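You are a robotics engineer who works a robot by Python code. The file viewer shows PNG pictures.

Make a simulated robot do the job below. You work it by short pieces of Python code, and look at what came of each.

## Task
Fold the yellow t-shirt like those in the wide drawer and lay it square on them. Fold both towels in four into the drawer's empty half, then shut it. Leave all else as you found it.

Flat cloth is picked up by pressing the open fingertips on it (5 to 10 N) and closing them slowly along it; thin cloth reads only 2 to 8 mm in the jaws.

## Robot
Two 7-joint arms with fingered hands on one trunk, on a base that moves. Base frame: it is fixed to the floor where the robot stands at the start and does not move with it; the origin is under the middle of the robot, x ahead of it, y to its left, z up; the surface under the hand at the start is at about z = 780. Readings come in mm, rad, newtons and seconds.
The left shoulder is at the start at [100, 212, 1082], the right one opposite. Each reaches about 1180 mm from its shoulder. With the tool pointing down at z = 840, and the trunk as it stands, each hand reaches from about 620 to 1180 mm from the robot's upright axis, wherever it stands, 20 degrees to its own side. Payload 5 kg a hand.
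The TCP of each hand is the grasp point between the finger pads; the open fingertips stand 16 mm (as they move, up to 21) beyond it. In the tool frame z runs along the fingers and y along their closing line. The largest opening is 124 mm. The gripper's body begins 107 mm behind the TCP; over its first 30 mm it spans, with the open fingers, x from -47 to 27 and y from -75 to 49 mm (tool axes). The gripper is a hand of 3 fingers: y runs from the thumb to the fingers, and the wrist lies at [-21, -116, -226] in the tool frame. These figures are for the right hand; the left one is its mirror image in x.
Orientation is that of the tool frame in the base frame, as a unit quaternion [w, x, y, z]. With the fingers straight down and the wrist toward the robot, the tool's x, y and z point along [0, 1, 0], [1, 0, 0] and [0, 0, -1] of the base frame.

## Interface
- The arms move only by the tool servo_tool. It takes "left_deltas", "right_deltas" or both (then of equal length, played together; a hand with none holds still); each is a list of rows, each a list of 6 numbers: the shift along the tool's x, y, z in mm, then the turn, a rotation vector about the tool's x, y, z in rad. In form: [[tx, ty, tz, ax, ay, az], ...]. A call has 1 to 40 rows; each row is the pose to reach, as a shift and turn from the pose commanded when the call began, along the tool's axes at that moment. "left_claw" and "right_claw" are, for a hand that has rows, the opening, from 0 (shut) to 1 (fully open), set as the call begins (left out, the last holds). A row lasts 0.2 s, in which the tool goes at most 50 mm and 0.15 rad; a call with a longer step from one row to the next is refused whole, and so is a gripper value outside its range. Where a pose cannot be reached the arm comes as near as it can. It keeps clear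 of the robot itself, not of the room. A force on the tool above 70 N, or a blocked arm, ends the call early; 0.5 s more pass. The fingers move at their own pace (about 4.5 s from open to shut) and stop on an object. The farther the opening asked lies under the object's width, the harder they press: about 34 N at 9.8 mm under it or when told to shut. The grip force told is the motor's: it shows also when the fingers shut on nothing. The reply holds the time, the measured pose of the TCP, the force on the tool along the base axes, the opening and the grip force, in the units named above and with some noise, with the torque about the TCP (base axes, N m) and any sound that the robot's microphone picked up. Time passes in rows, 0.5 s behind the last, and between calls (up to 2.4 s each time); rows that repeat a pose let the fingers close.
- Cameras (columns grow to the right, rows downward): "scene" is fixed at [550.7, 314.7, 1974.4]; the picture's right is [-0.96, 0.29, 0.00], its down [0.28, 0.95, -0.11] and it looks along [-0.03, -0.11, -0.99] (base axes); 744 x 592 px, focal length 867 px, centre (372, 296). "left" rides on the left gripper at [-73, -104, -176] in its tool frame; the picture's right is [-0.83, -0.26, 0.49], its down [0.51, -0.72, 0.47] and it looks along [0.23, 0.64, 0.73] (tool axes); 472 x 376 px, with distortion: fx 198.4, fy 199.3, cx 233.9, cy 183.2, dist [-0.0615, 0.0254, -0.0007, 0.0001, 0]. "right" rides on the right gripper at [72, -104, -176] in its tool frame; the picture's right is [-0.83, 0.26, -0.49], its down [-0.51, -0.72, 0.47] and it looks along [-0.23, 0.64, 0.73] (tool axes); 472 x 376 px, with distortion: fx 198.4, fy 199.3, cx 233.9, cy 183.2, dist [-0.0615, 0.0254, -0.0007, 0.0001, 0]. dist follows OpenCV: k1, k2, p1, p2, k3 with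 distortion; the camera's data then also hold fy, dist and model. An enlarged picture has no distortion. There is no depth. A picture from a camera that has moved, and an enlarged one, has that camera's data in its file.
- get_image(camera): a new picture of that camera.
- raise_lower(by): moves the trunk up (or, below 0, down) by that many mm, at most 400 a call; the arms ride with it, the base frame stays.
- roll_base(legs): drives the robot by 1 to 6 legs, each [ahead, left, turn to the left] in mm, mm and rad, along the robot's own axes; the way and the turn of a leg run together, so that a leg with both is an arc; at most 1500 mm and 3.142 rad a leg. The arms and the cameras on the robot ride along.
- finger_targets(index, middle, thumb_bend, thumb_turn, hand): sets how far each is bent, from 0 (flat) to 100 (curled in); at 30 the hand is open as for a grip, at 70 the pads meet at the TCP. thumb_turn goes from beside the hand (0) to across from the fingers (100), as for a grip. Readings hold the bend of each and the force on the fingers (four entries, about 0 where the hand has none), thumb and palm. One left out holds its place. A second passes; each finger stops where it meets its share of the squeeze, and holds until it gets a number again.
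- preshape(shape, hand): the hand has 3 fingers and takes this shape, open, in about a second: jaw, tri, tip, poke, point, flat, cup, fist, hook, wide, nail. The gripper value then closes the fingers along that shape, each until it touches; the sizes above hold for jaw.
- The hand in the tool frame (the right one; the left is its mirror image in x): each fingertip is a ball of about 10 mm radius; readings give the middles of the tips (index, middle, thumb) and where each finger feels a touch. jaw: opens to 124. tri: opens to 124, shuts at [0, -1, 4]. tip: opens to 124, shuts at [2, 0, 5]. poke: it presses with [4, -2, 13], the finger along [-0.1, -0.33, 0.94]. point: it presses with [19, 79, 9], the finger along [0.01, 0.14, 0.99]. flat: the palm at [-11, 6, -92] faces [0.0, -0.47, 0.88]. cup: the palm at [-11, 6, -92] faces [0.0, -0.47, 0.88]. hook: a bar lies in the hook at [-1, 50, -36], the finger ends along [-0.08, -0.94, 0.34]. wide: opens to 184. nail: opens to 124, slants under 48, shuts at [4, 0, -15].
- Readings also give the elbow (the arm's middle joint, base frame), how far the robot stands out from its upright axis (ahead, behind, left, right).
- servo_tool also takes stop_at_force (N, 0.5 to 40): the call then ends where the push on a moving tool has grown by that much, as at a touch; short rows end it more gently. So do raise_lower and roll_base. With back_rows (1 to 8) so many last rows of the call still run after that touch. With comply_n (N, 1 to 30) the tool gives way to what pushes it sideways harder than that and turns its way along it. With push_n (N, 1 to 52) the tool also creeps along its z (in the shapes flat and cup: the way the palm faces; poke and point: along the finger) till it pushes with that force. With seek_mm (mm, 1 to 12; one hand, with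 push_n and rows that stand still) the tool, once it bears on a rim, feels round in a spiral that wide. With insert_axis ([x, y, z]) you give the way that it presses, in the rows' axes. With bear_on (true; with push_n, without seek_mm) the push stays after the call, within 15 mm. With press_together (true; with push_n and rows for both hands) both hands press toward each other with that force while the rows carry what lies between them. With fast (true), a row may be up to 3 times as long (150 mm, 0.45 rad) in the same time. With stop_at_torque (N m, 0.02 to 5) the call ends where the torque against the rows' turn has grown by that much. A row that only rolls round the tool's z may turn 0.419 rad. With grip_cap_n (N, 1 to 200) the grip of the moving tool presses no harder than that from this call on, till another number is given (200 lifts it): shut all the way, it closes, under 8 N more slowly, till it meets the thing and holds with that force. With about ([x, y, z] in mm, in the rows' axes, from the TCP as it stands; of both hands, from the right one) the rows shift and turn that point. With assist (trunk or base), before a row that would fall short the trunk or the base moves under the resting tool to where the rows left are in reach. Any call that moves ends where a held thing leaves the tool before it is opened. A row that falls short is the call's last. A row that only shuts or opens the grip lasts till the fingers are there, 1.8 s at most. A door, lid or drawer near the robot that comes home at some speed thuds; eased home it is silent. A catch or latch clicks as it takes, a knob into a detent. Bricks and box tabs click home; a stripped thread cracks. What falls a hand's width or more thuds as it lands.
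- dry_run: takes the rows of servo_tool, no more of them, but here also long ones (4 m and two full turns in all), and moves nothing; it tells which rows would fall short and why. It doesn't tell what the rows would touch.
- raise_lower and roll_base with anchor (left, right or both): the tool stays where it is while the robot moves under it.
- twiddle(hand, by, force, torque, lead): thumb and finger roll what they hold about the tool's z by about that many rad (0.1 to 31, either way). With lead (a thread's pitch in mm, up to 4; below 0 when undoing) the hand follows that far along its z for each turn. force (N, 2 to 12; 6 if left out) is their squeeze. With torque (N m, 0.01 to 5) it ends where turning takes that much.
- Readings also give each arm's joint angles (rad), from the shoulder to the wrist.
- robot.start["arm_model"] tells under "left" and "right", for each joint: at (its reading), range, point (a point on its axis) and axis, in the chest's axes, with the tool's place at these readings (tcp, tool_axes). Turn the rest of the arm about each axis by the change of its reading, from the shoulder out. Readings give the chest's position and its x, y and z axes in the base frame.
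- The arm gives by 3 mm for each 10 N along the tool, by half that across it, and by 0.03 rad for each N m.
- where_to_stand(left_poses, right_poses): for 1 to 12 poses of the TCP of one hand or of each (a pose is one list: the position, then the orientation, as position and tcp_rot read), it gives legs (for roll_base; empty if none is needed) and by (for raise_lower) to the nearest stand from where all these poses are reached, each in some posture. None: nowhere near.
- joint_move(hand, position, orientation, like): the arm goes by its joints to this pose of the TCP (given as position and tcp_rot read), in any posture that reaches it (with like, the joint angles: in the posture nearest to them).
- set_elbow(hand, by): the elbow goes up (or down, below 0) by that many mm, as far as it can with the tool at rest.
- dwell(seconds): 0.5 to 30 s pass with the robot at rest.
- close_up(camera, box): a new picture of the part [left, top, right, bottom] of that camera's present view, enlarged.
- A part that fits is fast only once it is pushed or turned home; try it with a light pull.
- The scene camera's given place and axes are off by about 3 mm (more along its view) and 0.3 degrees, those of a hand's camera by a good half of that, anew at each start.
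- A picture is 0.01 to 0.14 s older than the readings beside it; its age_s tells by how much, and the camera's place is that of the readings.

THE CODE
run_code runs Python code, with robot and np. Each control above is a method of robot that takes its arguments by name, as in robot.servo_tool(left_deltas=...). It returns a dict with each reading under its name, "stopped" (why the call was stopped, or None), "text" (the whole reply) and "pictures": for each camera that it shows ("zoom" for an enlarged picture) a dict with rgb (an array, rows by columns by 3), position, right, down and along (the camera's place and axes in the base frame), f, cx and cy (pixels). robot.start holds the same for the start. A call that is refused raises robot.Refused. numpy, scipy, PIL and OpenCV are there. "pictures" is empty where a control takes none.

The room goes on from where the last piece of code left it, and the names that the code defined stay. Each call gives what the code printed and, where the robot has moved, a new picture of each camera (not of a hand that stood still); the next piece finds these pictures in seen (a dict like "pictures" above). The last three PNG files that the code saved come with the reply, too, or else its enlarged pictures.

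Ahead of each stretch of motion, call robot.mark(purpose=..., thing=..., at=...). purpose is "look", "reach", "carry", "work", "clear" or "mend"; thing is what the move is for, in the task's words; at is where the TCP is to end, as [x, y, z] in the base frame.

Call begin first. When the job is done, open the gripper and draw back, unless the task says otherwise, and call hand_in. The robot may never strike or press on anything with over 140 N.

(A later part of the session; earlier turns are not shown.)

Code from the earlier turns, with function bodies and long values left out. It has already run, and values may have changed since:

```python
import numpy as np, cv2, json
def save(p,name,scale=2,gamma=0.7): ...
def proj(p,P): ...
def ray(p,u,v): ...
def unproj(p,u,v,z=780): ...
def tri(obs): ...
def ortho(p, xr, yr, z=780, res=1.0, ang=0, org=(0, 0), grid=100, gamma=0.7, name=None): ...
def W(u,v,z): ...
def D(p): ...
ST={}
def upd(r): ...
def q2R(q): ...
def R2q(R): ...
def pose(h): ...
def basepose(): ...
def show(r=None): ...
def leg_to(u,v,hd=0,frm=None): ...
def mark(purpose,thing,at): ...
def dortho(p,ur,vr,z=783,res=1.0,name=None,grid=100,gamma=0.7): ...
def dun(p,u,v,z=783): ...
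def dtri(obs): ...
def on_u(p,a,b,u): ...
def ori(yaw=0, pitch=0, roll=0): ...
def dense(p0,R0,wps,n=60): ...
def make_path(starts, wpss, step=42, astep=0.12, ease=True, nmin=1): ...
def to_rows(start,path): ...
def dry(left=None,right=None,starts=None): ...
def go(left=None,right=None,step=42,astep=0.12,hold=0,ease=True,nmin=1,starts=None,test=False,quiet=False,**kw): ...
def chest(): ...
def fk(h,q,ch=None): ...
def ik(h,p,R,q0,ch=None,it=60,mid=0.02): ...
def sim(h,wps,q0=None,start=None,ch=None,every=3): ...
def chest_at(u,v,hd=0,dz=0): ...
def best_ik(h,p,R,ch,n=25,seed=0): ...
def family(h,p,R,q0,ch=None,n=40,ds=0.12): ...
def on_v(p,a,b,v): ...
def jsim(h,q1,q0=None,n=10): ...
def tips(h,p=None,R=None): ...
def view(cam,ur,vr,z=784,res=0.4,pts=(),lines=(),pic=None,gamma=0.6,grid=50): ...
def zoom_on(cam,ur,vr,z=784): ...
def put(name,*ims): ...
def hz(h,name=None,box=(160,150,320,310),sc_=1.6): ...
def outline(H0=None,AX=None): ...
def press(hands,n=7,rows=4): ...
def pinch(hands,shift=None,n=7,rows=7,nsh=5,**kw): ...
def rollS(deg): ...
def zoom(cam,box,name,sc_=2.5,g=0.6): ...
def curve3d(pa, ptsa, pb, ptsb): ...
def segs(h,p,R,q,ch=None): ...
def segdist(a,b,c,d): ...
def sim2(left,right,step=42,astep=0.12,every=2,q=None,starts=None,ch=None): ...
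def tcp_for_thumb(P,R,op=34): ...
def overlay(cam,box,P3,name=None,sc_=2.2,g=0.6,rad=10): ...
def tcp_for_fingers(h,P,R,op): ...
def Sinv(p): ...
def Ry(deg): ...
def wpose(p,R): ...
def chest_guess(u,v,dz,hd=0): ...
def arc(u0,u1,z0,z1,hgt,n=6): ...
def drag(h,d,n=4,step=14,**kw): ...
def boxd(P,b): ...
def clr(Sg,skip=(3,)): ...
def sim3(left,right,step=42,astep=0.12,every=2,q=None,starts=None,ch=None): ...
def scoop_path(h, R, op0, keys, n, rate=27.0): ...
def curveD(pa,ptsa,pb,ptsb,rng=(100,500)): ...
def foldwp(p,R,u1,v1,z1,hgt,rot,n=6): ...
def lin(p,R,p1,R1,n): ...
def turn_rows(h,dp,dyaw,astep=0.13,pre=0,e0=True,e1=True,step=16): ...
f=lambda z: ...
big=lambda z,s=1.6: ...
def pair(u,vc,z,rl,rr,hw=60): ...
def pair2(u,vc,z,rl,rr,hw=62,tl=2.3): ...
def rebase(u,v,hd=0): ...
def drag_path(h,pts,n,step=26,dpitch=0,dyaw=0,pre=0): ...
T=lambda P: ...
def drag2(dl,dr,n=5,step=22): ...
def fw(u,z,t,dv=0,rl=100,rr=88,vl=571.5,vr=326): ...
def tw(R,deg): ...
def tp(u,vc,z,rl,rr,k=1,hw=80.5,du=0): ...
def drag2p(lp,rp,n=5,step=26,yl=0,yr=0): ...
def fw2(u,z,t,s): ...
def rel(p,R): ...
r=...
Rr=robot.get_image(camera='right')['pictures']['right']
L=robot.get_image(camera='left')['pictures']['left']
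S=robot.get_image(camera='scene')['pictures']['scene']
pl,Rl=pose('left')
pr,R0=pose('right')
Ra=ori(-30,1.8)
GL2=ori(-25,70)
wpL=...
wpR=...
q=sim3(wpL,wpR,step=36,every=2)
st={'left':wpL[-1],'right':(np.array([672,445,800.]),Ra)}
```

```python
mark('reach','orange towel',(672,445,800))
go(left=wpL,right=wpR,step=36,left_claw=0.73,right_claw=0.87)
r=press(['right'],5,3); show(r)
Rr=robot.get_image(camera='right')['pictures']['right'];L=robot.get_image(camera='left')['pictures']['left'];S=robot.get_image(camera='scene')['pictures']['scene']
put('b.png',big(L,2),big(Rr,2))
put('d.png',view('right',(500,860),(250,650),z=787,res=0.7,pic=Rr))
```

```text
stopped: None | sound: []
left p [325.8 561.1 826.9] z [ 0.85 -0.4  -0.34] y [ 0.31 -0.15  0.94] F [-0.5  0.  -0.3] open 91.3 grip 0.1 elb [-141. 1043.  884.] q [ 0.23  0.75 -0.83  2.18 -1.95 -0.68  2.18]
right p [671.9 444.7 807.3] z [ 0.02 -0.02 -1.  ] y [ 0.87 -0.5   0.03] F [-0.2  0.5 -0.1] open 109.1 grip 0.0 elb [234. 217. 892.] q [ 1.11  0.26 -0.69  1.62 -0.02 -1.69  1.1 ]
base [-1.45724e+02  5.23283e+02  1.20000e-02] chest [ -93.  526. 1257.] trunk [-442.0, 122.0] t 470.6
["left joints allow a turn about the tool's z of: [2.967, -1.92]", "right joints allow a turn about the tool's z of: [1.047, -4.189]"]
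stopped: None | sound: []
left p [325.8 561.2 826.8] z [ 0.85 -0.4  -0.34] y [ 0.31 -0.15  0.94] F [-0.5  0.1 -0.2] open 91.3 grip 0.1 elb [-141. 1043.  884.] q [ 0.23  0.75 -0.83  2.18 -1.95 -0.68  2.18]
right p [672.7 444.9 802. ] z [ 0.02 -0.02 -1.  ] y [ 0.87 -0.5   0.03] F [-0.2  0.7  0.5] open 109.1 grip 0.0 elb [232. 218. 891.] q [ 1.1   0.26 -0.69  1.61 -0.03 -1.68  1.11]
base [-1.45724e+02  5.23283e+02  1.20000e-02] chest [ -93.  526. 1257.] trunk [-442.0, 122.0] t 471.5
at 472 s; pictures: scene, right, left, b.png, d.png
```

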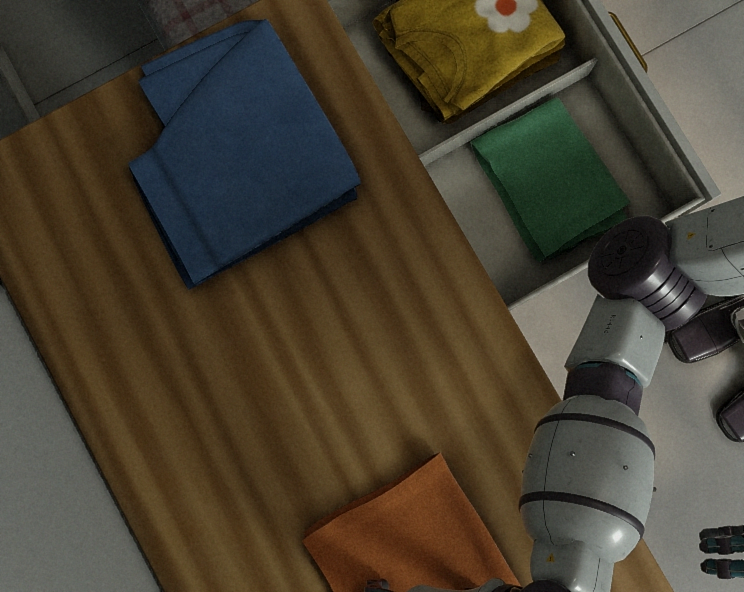

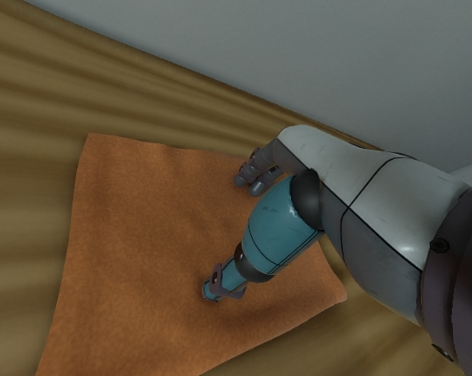

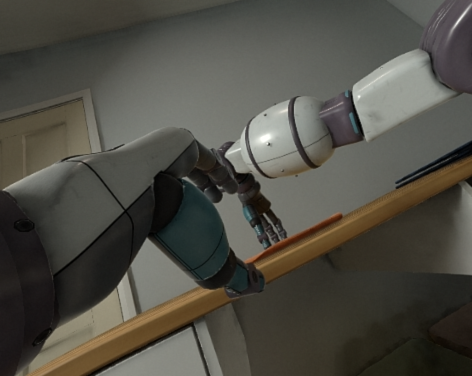

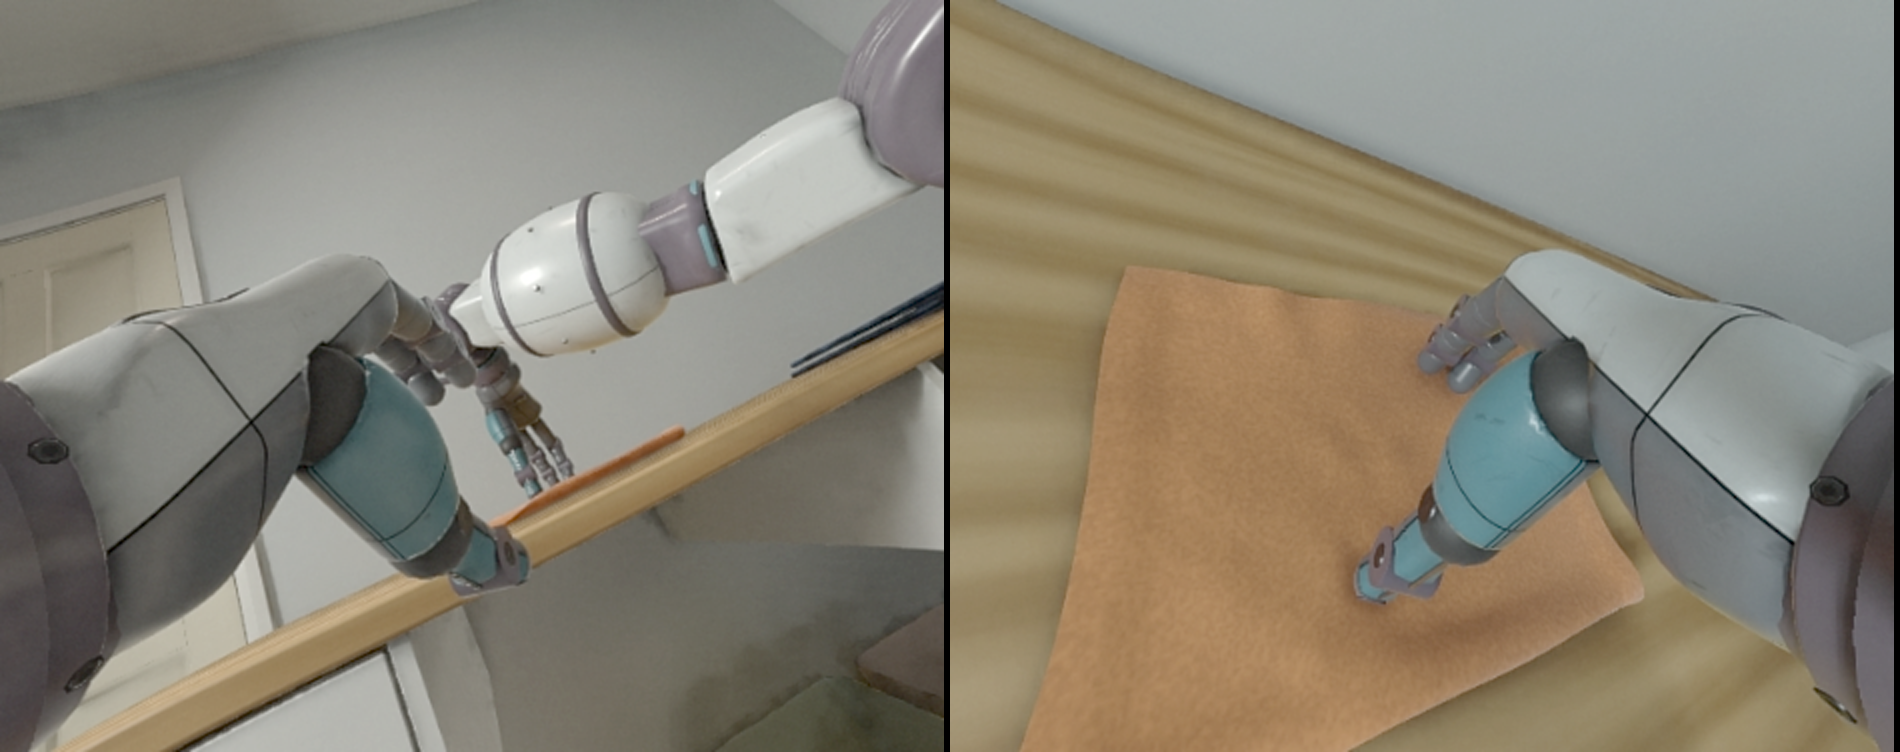

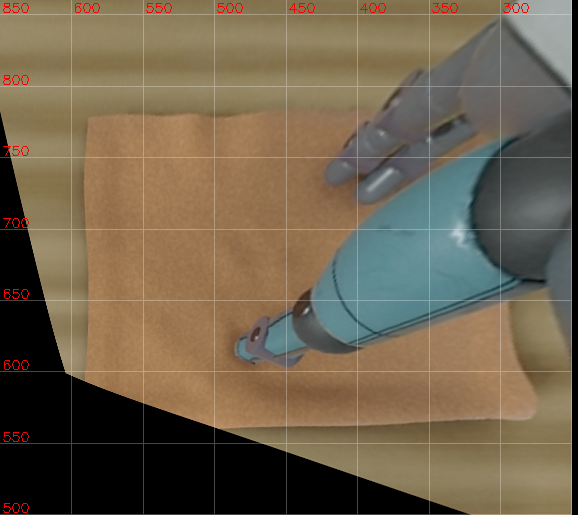

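```python
mark('work','orange towel',(486,428,800))
r=upd(robot.servo_tool(right_deltas=turn_rows('right',(-186,-17,0),96,pre=4),push_n=5)); show(r)
Rr=robot.get_image(camera='right')['pictures']['right'];L=robot.get_image(camera='left')['pictures']['left'];S=robot.get_image(camera='scene')['pictures']['scene']
put('b.png',big(L,2),big(Rr,2))
put('d.png',view('right',(300,700),(250,620),z=787,res=0.5,pic=Rr),view('scene',(300,700),(250,620),z=787,res=0.5,pic=S))
```

```text
stopped: None | sound: []
left p [325.7 561.3 826.9] z [ 0.85 -0.4  -0.34] y [ 0.31 -0.15  0.94] F [-0.4  0.4 -0.2] open 91.3 grip 0.0 elb [-141. 1043.  884.] q [ 0.23  0.75 -0.83  2.18 -1.95 -0.68  2.18]
right p [487.2 428.4 798.9] z [ 0.02  0.02 -1.  ] y [0.41 0.91 0.03] F [1.6 0.9 5.9] open 99.5 grip 1.0 elb [143.   2. 956.] q [ 1.02  0.77 -0.77  1.95  1.14 -1.13 -0.34]
base [-1.45724e+02  5.23283e+02  1.20000e-02] chest [ -93.  526. 1257.] trunk [-442.0, 122.0] t 475.6
at 476 s; pictures: scene, right, b.png, d.png
```

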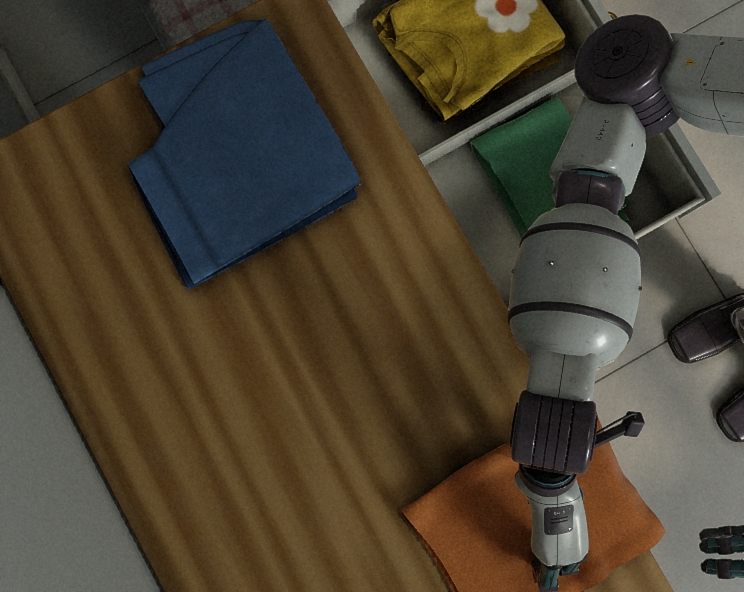

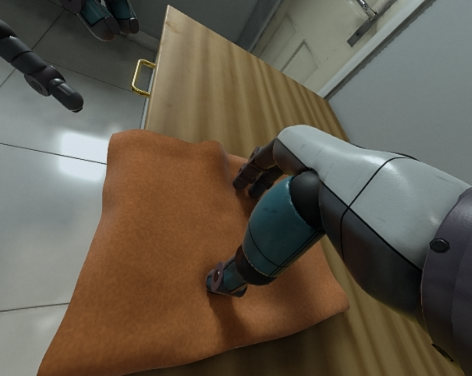

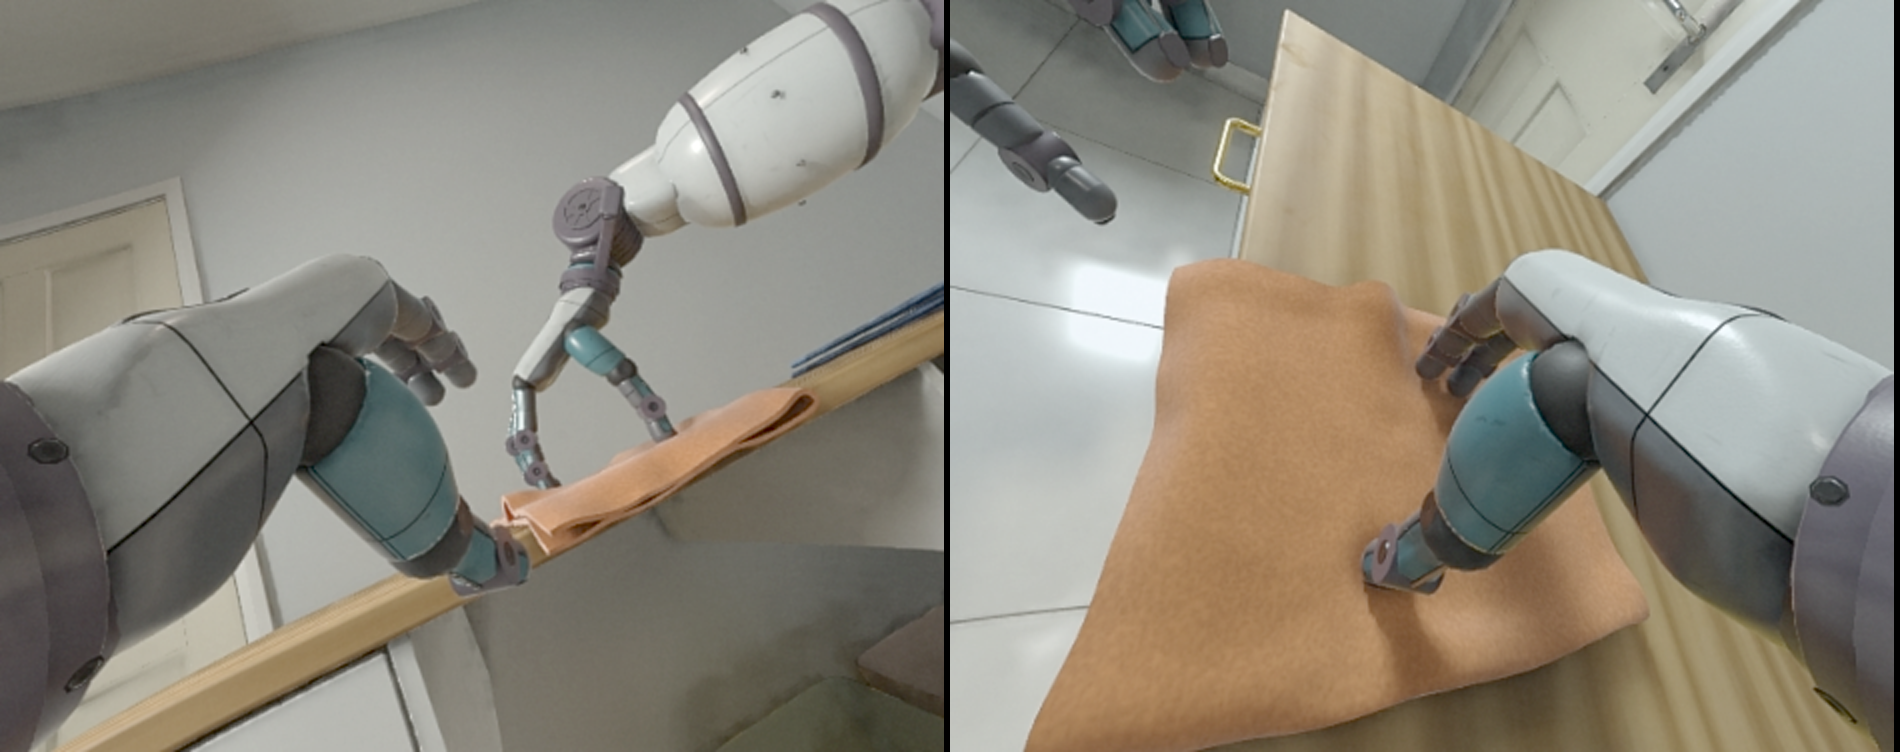

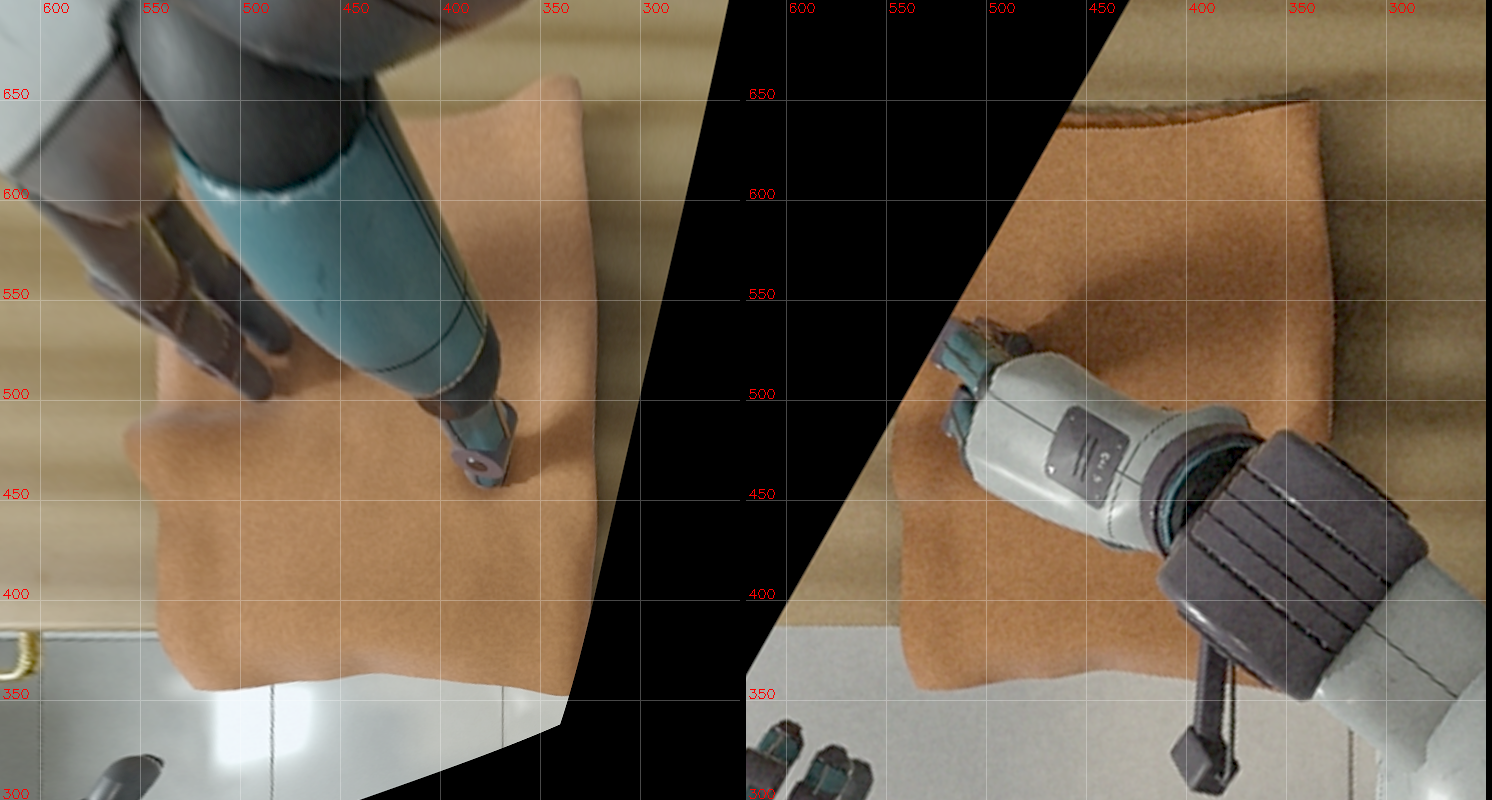

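```python
z=robot.close_up(camera='left',box=[235,170,425,300])['pictures']['zoom']; put('e.png',big(z,3.5))
for nm,(a,b) in {'L corner low':(274,277),'L top':(274,266),'mid':(340,240),'R low':(407,205),'R top':(406,197)}.items():
    print(nm,[on_u(L,a,b,uu) for uu in (350,360,370)])
print('table',[on_u(L,a,b,386) for a,b in [(430,178),(435,190),(180,300),(190,315)]])
```

```text
L corner low [array([350., 541., 761.]), array([360., 539., 759.]), array([370., 538., 758.])]
L top [array([350., 536., 771.]), array([360., 534., 770.]), array([370., 532., 769.])]
mid [array([350., 450., 762.]), array([360., 445., 761.]), array([370., 439., 760.])]
R low [array([350., 343., 760.]), array([360., 333., 758.]), array([370., 323., 757.])]
R top [array([350., 336., 769.]), array([360., 326., 768.]), array([370., 315., 767.])]
table [array([386., 239., 773.]), array([386., 248., 755.]), array([386., 652., 781.]), array([386., 646., 761.])]
at 476 s; pictures: e.png
```

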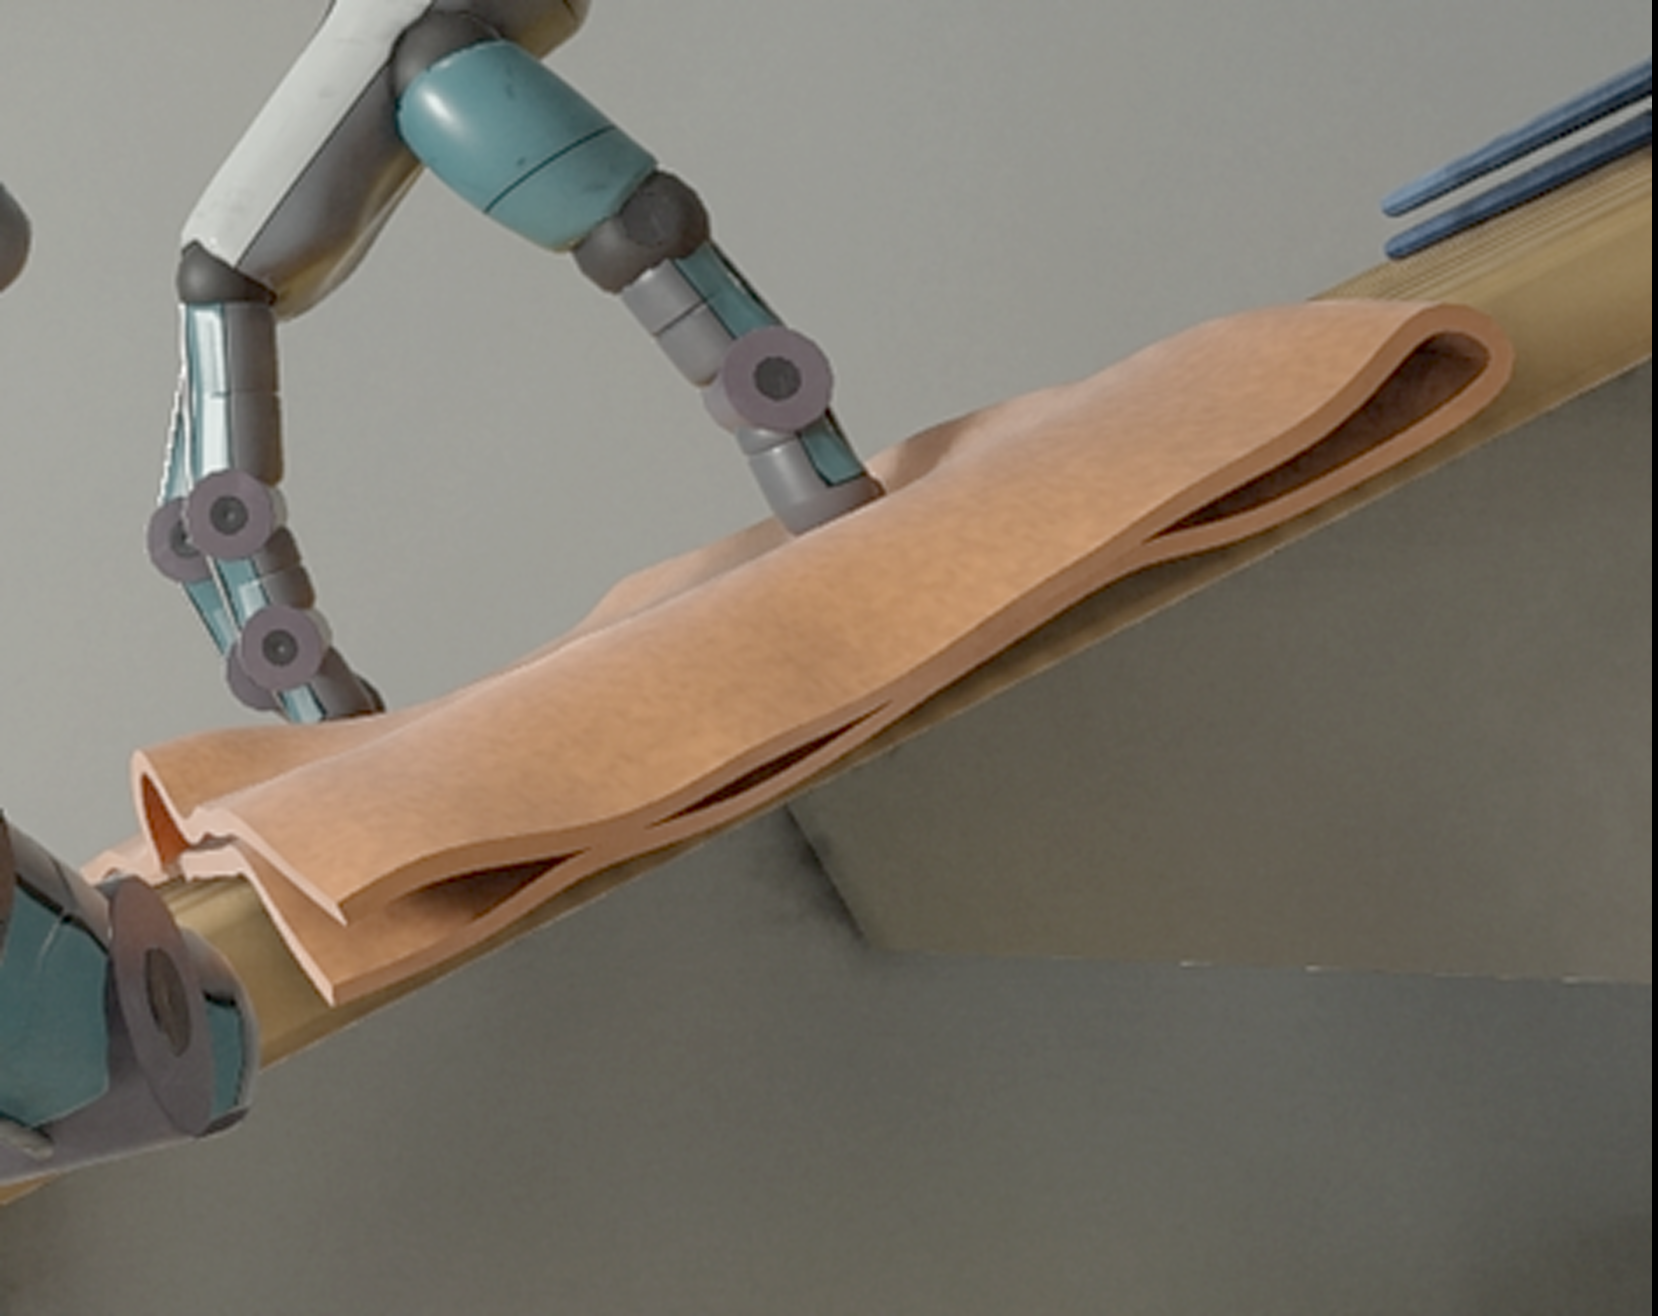

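```python
pl,Rl=pose('left');pr,R0=pose('right')
GL=ori(-28,72);GR=ori(-5,50)
PL=tcp_for_thumb((335,512,724),GL,90);PR=tcp_for_thumb((330,347,730),GR,90);print(PL,PR)
st={'left':(pl,Rl),'right':(pr+np.array([-10,0,0]),R0)}
wpR=[(pr+np.array([-12,0,34]),R0),(np.array([430,385,862.]),ori(32,18)),(np.array([356,348,830.]),ori(-3,45)),(PR,GR)]
wpL=[(pl+np.array([0,-1,0]),Rl),(np.array([326,550,822.]),ori(-26,70.5)),(np.array([335,520,800.]),ori(-27.5,71.5)),(PL,GL)]
q=sim3(wpL,wpR,step=36,every=1,starts=st)
go(left=wpL,right=wpR,step=36,test=True)
```

```text
[347.76016625 505.21529926 778.1862159 ] [363.56974185 344.06302815 774.82685164]
0 gap 120  | l err0 j4:0.34 elb[-135 1047  886] clr108(2 top) | r err0 j4:0.51 elb[142  -5 963] clr78(2 top)
1 gap 118  | l err0 j4:0.34 elb[-130 1049  887] clr108(2 top) | r err0 j4:0.46 elb[136 -14 969] clr99(2 top)
2 gap 117  | l err0 j4:0.34 elb[-124 1051  888] clr108(2 top) | r err0 j4:0.40 elb[116 -26 969] clr108(2 top)
3 gap 117  | l err0 j4:0.34 elb[-118 1053  889] clr107(2 top) | r err0 j4:0.33 elb[ 92 -39 970] clr114(2 top)
4 gap 118  | l err0 j4:0.35 elb[-113 1054  889] clr107(2 top) | r err0 j4:0.27 elb[ 66 -50 970] clr118(2 top)
5 gap 119  | l err0 j4:0.35 elb[-107 1055  889] clr106(2 top) | r err0 j4:0.21 elb[ 38 -58 968] clr120(2 top)
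6 gap 118  | l err0 j4:0.36 elb[-102 1055  889] clr105(2 top) | r err0 j4:0.16 elb[  9 -59 960] clr121(2 top)
7 gap 116  | l err0 j4:0.37 elb[ -97 1055  889] clr104(2 top) | r err0 j4:0.11 elb[-25 -54 945] clr119(2 top)
8 gap 112  | l err0 j4:0.37 elb[ -92 1054  888] clr102(2 top) | r err0 j4:0.07 elb[-65 -40 926] clr115(2 top)
9 gap 107  | l err0 j4:0.38 elb[ -87 1053  886] clr100(2 top) | r err0 j4:0.03 elb[-112  -17  905] clr112(2 top)
10 gap 103  | l err0 j4:0.40 elb[ -81 1051  884] clr97(2 top) | r err0 j4:0.02 elb[-164   16  884] clr107(1 front)
11 gap 98  | l err0 j4:0.41 elb[ -76 1047  882] clr94(2 top) | r err0 j4:0.02 elb[-216   62  867] clr98(1 front)
12 gap 94  | l err0 j4:0.43 elb[ -70 1044  878] clr89(2 top) | r err0 j4:0.05 elb[-263  120  854] clr97(1 front)
13 gap 87  | l err0 j4:0.46 elb[ -62 1038  874] clr83(2 top) | r err0 j4:0.10 elb[-301  190  845] clr93(2 top)
14 gap 77  | l err0 j4:0.50 elb[ -52 1028  867] clr70(2 top) | r err0 j4:0.21 elb[-320  253  842] clr65(2 top)
15 gap 74  | l err0 j4:0.52 elb[ -45 1025  865] clr65(2 top) | r err0 j4:0.25 elb[-324  290  841] clr53(2 top)
16 rows: every row is in reach
left fingertips at the last pose, as now bent (base frame): [[244.0, 556.0, 827.0], [251.0, 580.0, 828.0], [213.0, 573.0, 723.0]]
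right fingertips at the last pose, as now bent (base frame): [[316.0, 430.0, 814.0], [321.0, 406.0, 815.0], [242.0, 411.0, 725.0]]
at 476 s; pictures: scene
```

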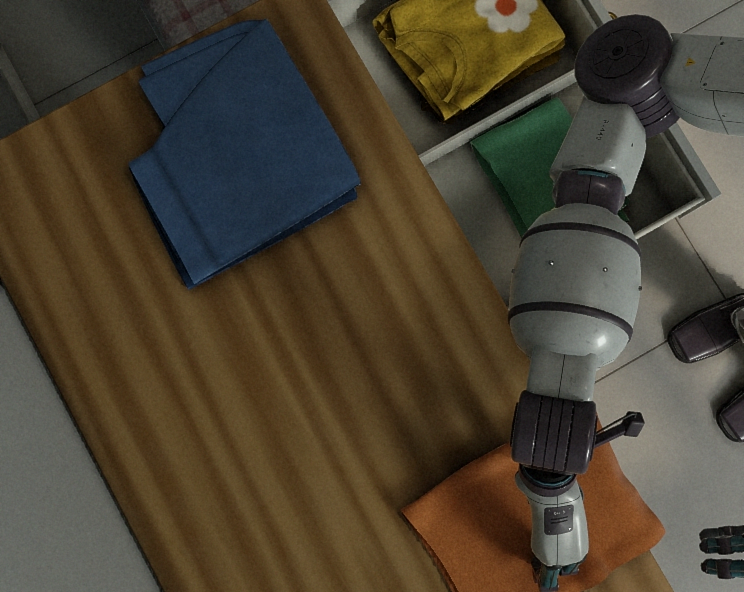

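```python
mark('work','orange towel',tuple(pr+np.array([-11,0,0])))
path=[(pr+np.array(d,float),R0) for d in [(-5,0,0),(-11,0,0),(-11,0,8),(-12,0,36)]]
r=upd(robot.servo_tool(right_deltas=to_rows((pr,R0),path))); print(r['stopped'])
mark('reach','orange towel',tuple(PR))
go(left=wpL[1:],right=wpR[1:],step=36,left_claw=0.73,right_claw=0.73)
print(clr(segs('right',*pose('right'),np.array(ST['right_joint angles']))[3]))
Rr=robot.get_image(camera='right')['pictures']['right'];L=robot.get_image(camera='left')['pictures']['left'];S=robot.get_image(camera='scene')['pictures']['scene']
put('b.png',big(L,2),big(Rr,2))
put('d.png',view('scene',(300,680),(280,600),z=780,res=0.4))
print(tips('left'),tips('right'))
```

```text
None
stopped: None | sound: []
left p [347.7 504.7 777. ] z [ 0.84 -0.45 -0.31] y [ 0.27 -0.14  0.95] F [-0.5  0.1 -0.4] open 91.3 grip 0.1 elb [-100.  999.  846.] q [ 0.36  0.64 -0.95  1.99 -2.08 -0.72  2.31]
right p [364.2 343.5 775. ] z [ 0.76 -0.07 -0.64] y [ 0.64 -0.06  0.77] F [0.  0.5 0.3] open 90.4 grip 0.0 elb [-323.  280.  839.] q [-0.16  0.08 -0.11  2.26 -1.12 -0.26  1.12]
base [-1.45724e+02  5.23283e+02  1.20000e-02] chest [ -93.  526. 1256.] trunk [-442.0, 122.0] t 481.5
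["left joints allow a turn about the tool's z of: [2.793, -1.92]", "right joints allow a turn about the tool's z of: [0.0, -4.712]"]
(np.float64(52.738002927752646), 2, 'top')
[[362.30433305 486.59923043 828.31977264]
 [374.18623175 508.4815655  828.11026091]
 [335.80033321 510.49573389 722.42333684]] [[403.77413447 347.66471073 814.06276692]
 [401.88964356 323.93852046 813.98159327]
 [330.59401307 347.22672507 730.15628326]]
at 482 s; pictures: scene, right, left, b.png, d.png
```

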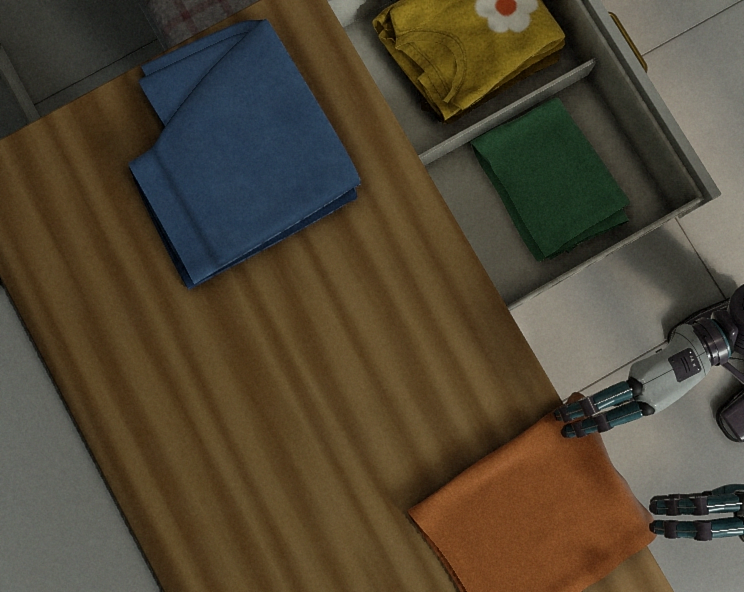

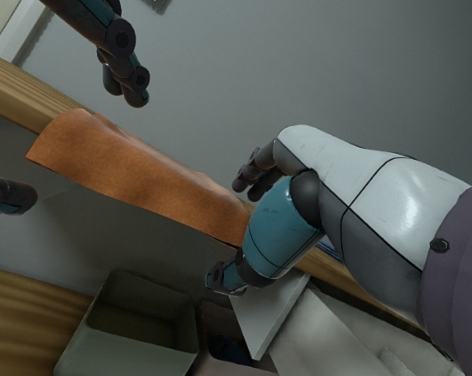

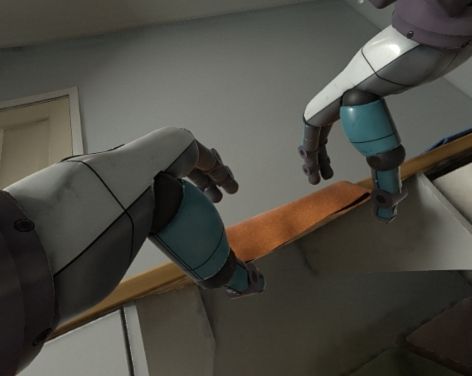

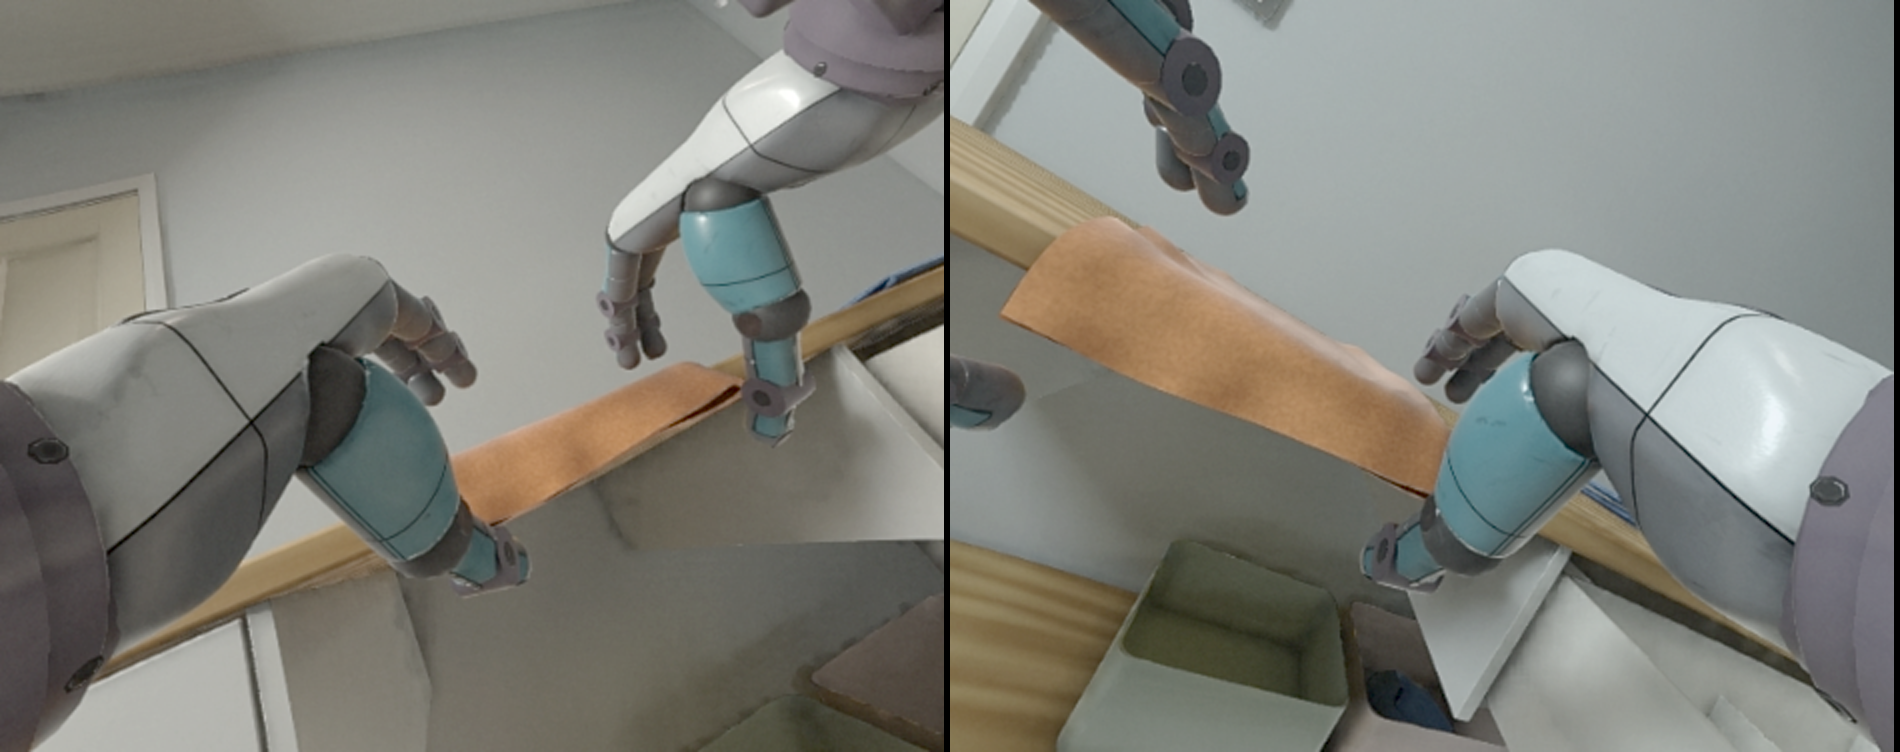

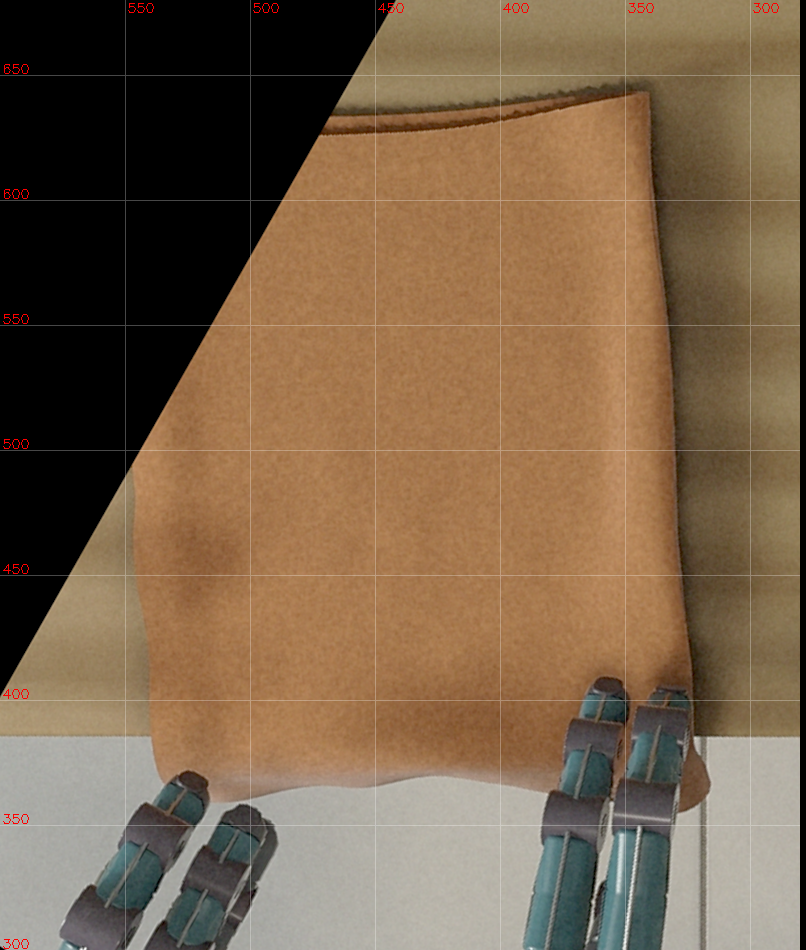

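```python
for uu in (360,370):
    print(uu,'L',[on_u(L,a,b,uu) for a,b in [(250,263),(300,235),(345,211),(370,198)]])
    print(uu,'R',[on_u(Rr,a,b,uu) for a,b in [(238,249),(200,231),(100,193),(26,158)]])
print('table L',[on_u(L,a,b,386) for a,b in [(120,284),(125,302),(420,154),(425,170)]])
print('table R',[on_u(Rr,a,b,386) for a,b in [(10,67),(5,118),(330,258),(320,283)]])
kL=[(0,(335,511,722)),(3,(385,510,722)),(5,(384,510,732)),(7,(368,510,741)),(9,(361,510,758)),(12,(365,510,777)),(15,(369,510,784))]
kR=[(0,(330,347,730)),(3,(380,346,727)),(5,(378,346,741)),(7,(363,346,751)),(9,(357,346,768)),(12,(361,346,784)),(15,(365,346,789))]
pL=scoop_path('left',GL,91,kL,19); pR=scoop_path('right',GR,90,kR,19)
print(robot.dry_run(left_deltas=to_rows(pose('left'),pL),right_deltas=to_rows(pose('right'),pR))['text'])
```

```text
360 L [array([360., 502., 736.]), array([360., 437., 739.]), array([360., 369., 742.]), array([360., 327., 742.])]
360 R [array([360., 329., 754.]), array([360., 376., 754.]), array([360., 471., 745.]), array([360., 529., 745.])]
370 L [array([370., 500., 736.]), array([370., 432., 740.]), array([370., 362., 742.]), array([370., 318., 743.])]
370 R [array([370., 323., 752.]), array([370., 373., 751.]), array([370., 473., 742.]), array([370., 534., 741.])]
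table L [array([386., 642., 773.]), array([386., 640., 753.]), array([386., 167., 771.]), array([386., 184., 745.])]
table R [array([386., 581., 798.]), array([386., 567., 759.]), array([386., 174., 793.]), array([386., 166., 753.])]
every row is in reach
left fingertips at the last pose, as now bent (base frame): [[265.0, 565.0, 847.0], [271.0, 589.0, 848.0], [233.0, 583.0, 743.0]]
right fingertips at the last pose, as now bent (base frame): [[321.0, 434.0, 839.0], [324.0, 410.0, 839.0], [250.0, 415.0, 755.0]]
at 482 s; pictures: scene
```

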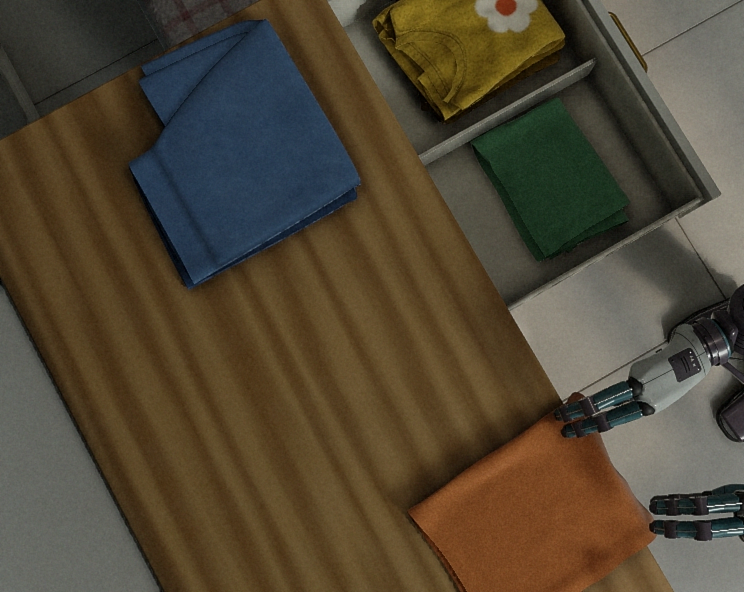

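```python
kL=[(0,(335,511,722)),(1,(345,511,716)),(3,(385,509,715)),(5,(385,509,729)),(7,(368,509,739)),(9,(358,509,757)),(12,(360,509,777)),(15,(364,509,784))]
pL=scoop_path('left',GL,91,kL,19)
mark('reach','orange towel',tuple(pR[-1][0]))
r=upd(robot.servo_tool(left_deltas=to_rows(pose('left'),pL),right_deltas=to_rows(pose('right'),pR),left_claw=0,right_claw=0)); show(r)
Rr=robot.get_image(camera='right')['pictures']['right'];L=robot.get_image(camera='left')['pictures']['left'];S=robot.get_image(camera='scene')['pictures']['scene']
put('b.png',big(L,2),big(Rr,2))
put('a.png',hz('left',box=(200,100,400,300),sc_=2),hz('right',box=(60,100,270,300),sc_=2))
put('c.png',view('scene',(300,680),(280,600),z=790,res=0.4))
```

```text
stopped: None | sound: []
left p [365.4 508.8 797.4] z [ 0.84 -0.45 -0.31] y [ 0.27 -0.14  0.95] F [-0.6  0.  -0.1] open 0.0 grip 34.2 elb [ -95. 1000.  846.] q [ 0.37  0.64 -0.91  2.02 -2.04 -0.67  2.29]
right p [370.9 345.6 800.1] z [ 0.76 -0.07 -0.64] y [ 0.64 -0.05  0.77] F [0.1 0.3 0.4] open 0.0 grip 34.1 elb [-298.  208.  838.] q [-0.12  0.24 -0.21  2.31 -1.1  -0.45  1.16]
base [-1.45724e+02  5.23283e+02  1.20000e-02] chest [ -93.  526. 1256.] trunk [-442.0, 122.0] t 485.5
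at 486 s; pictures: scene, right, left, b.png, a.png, c.png
```

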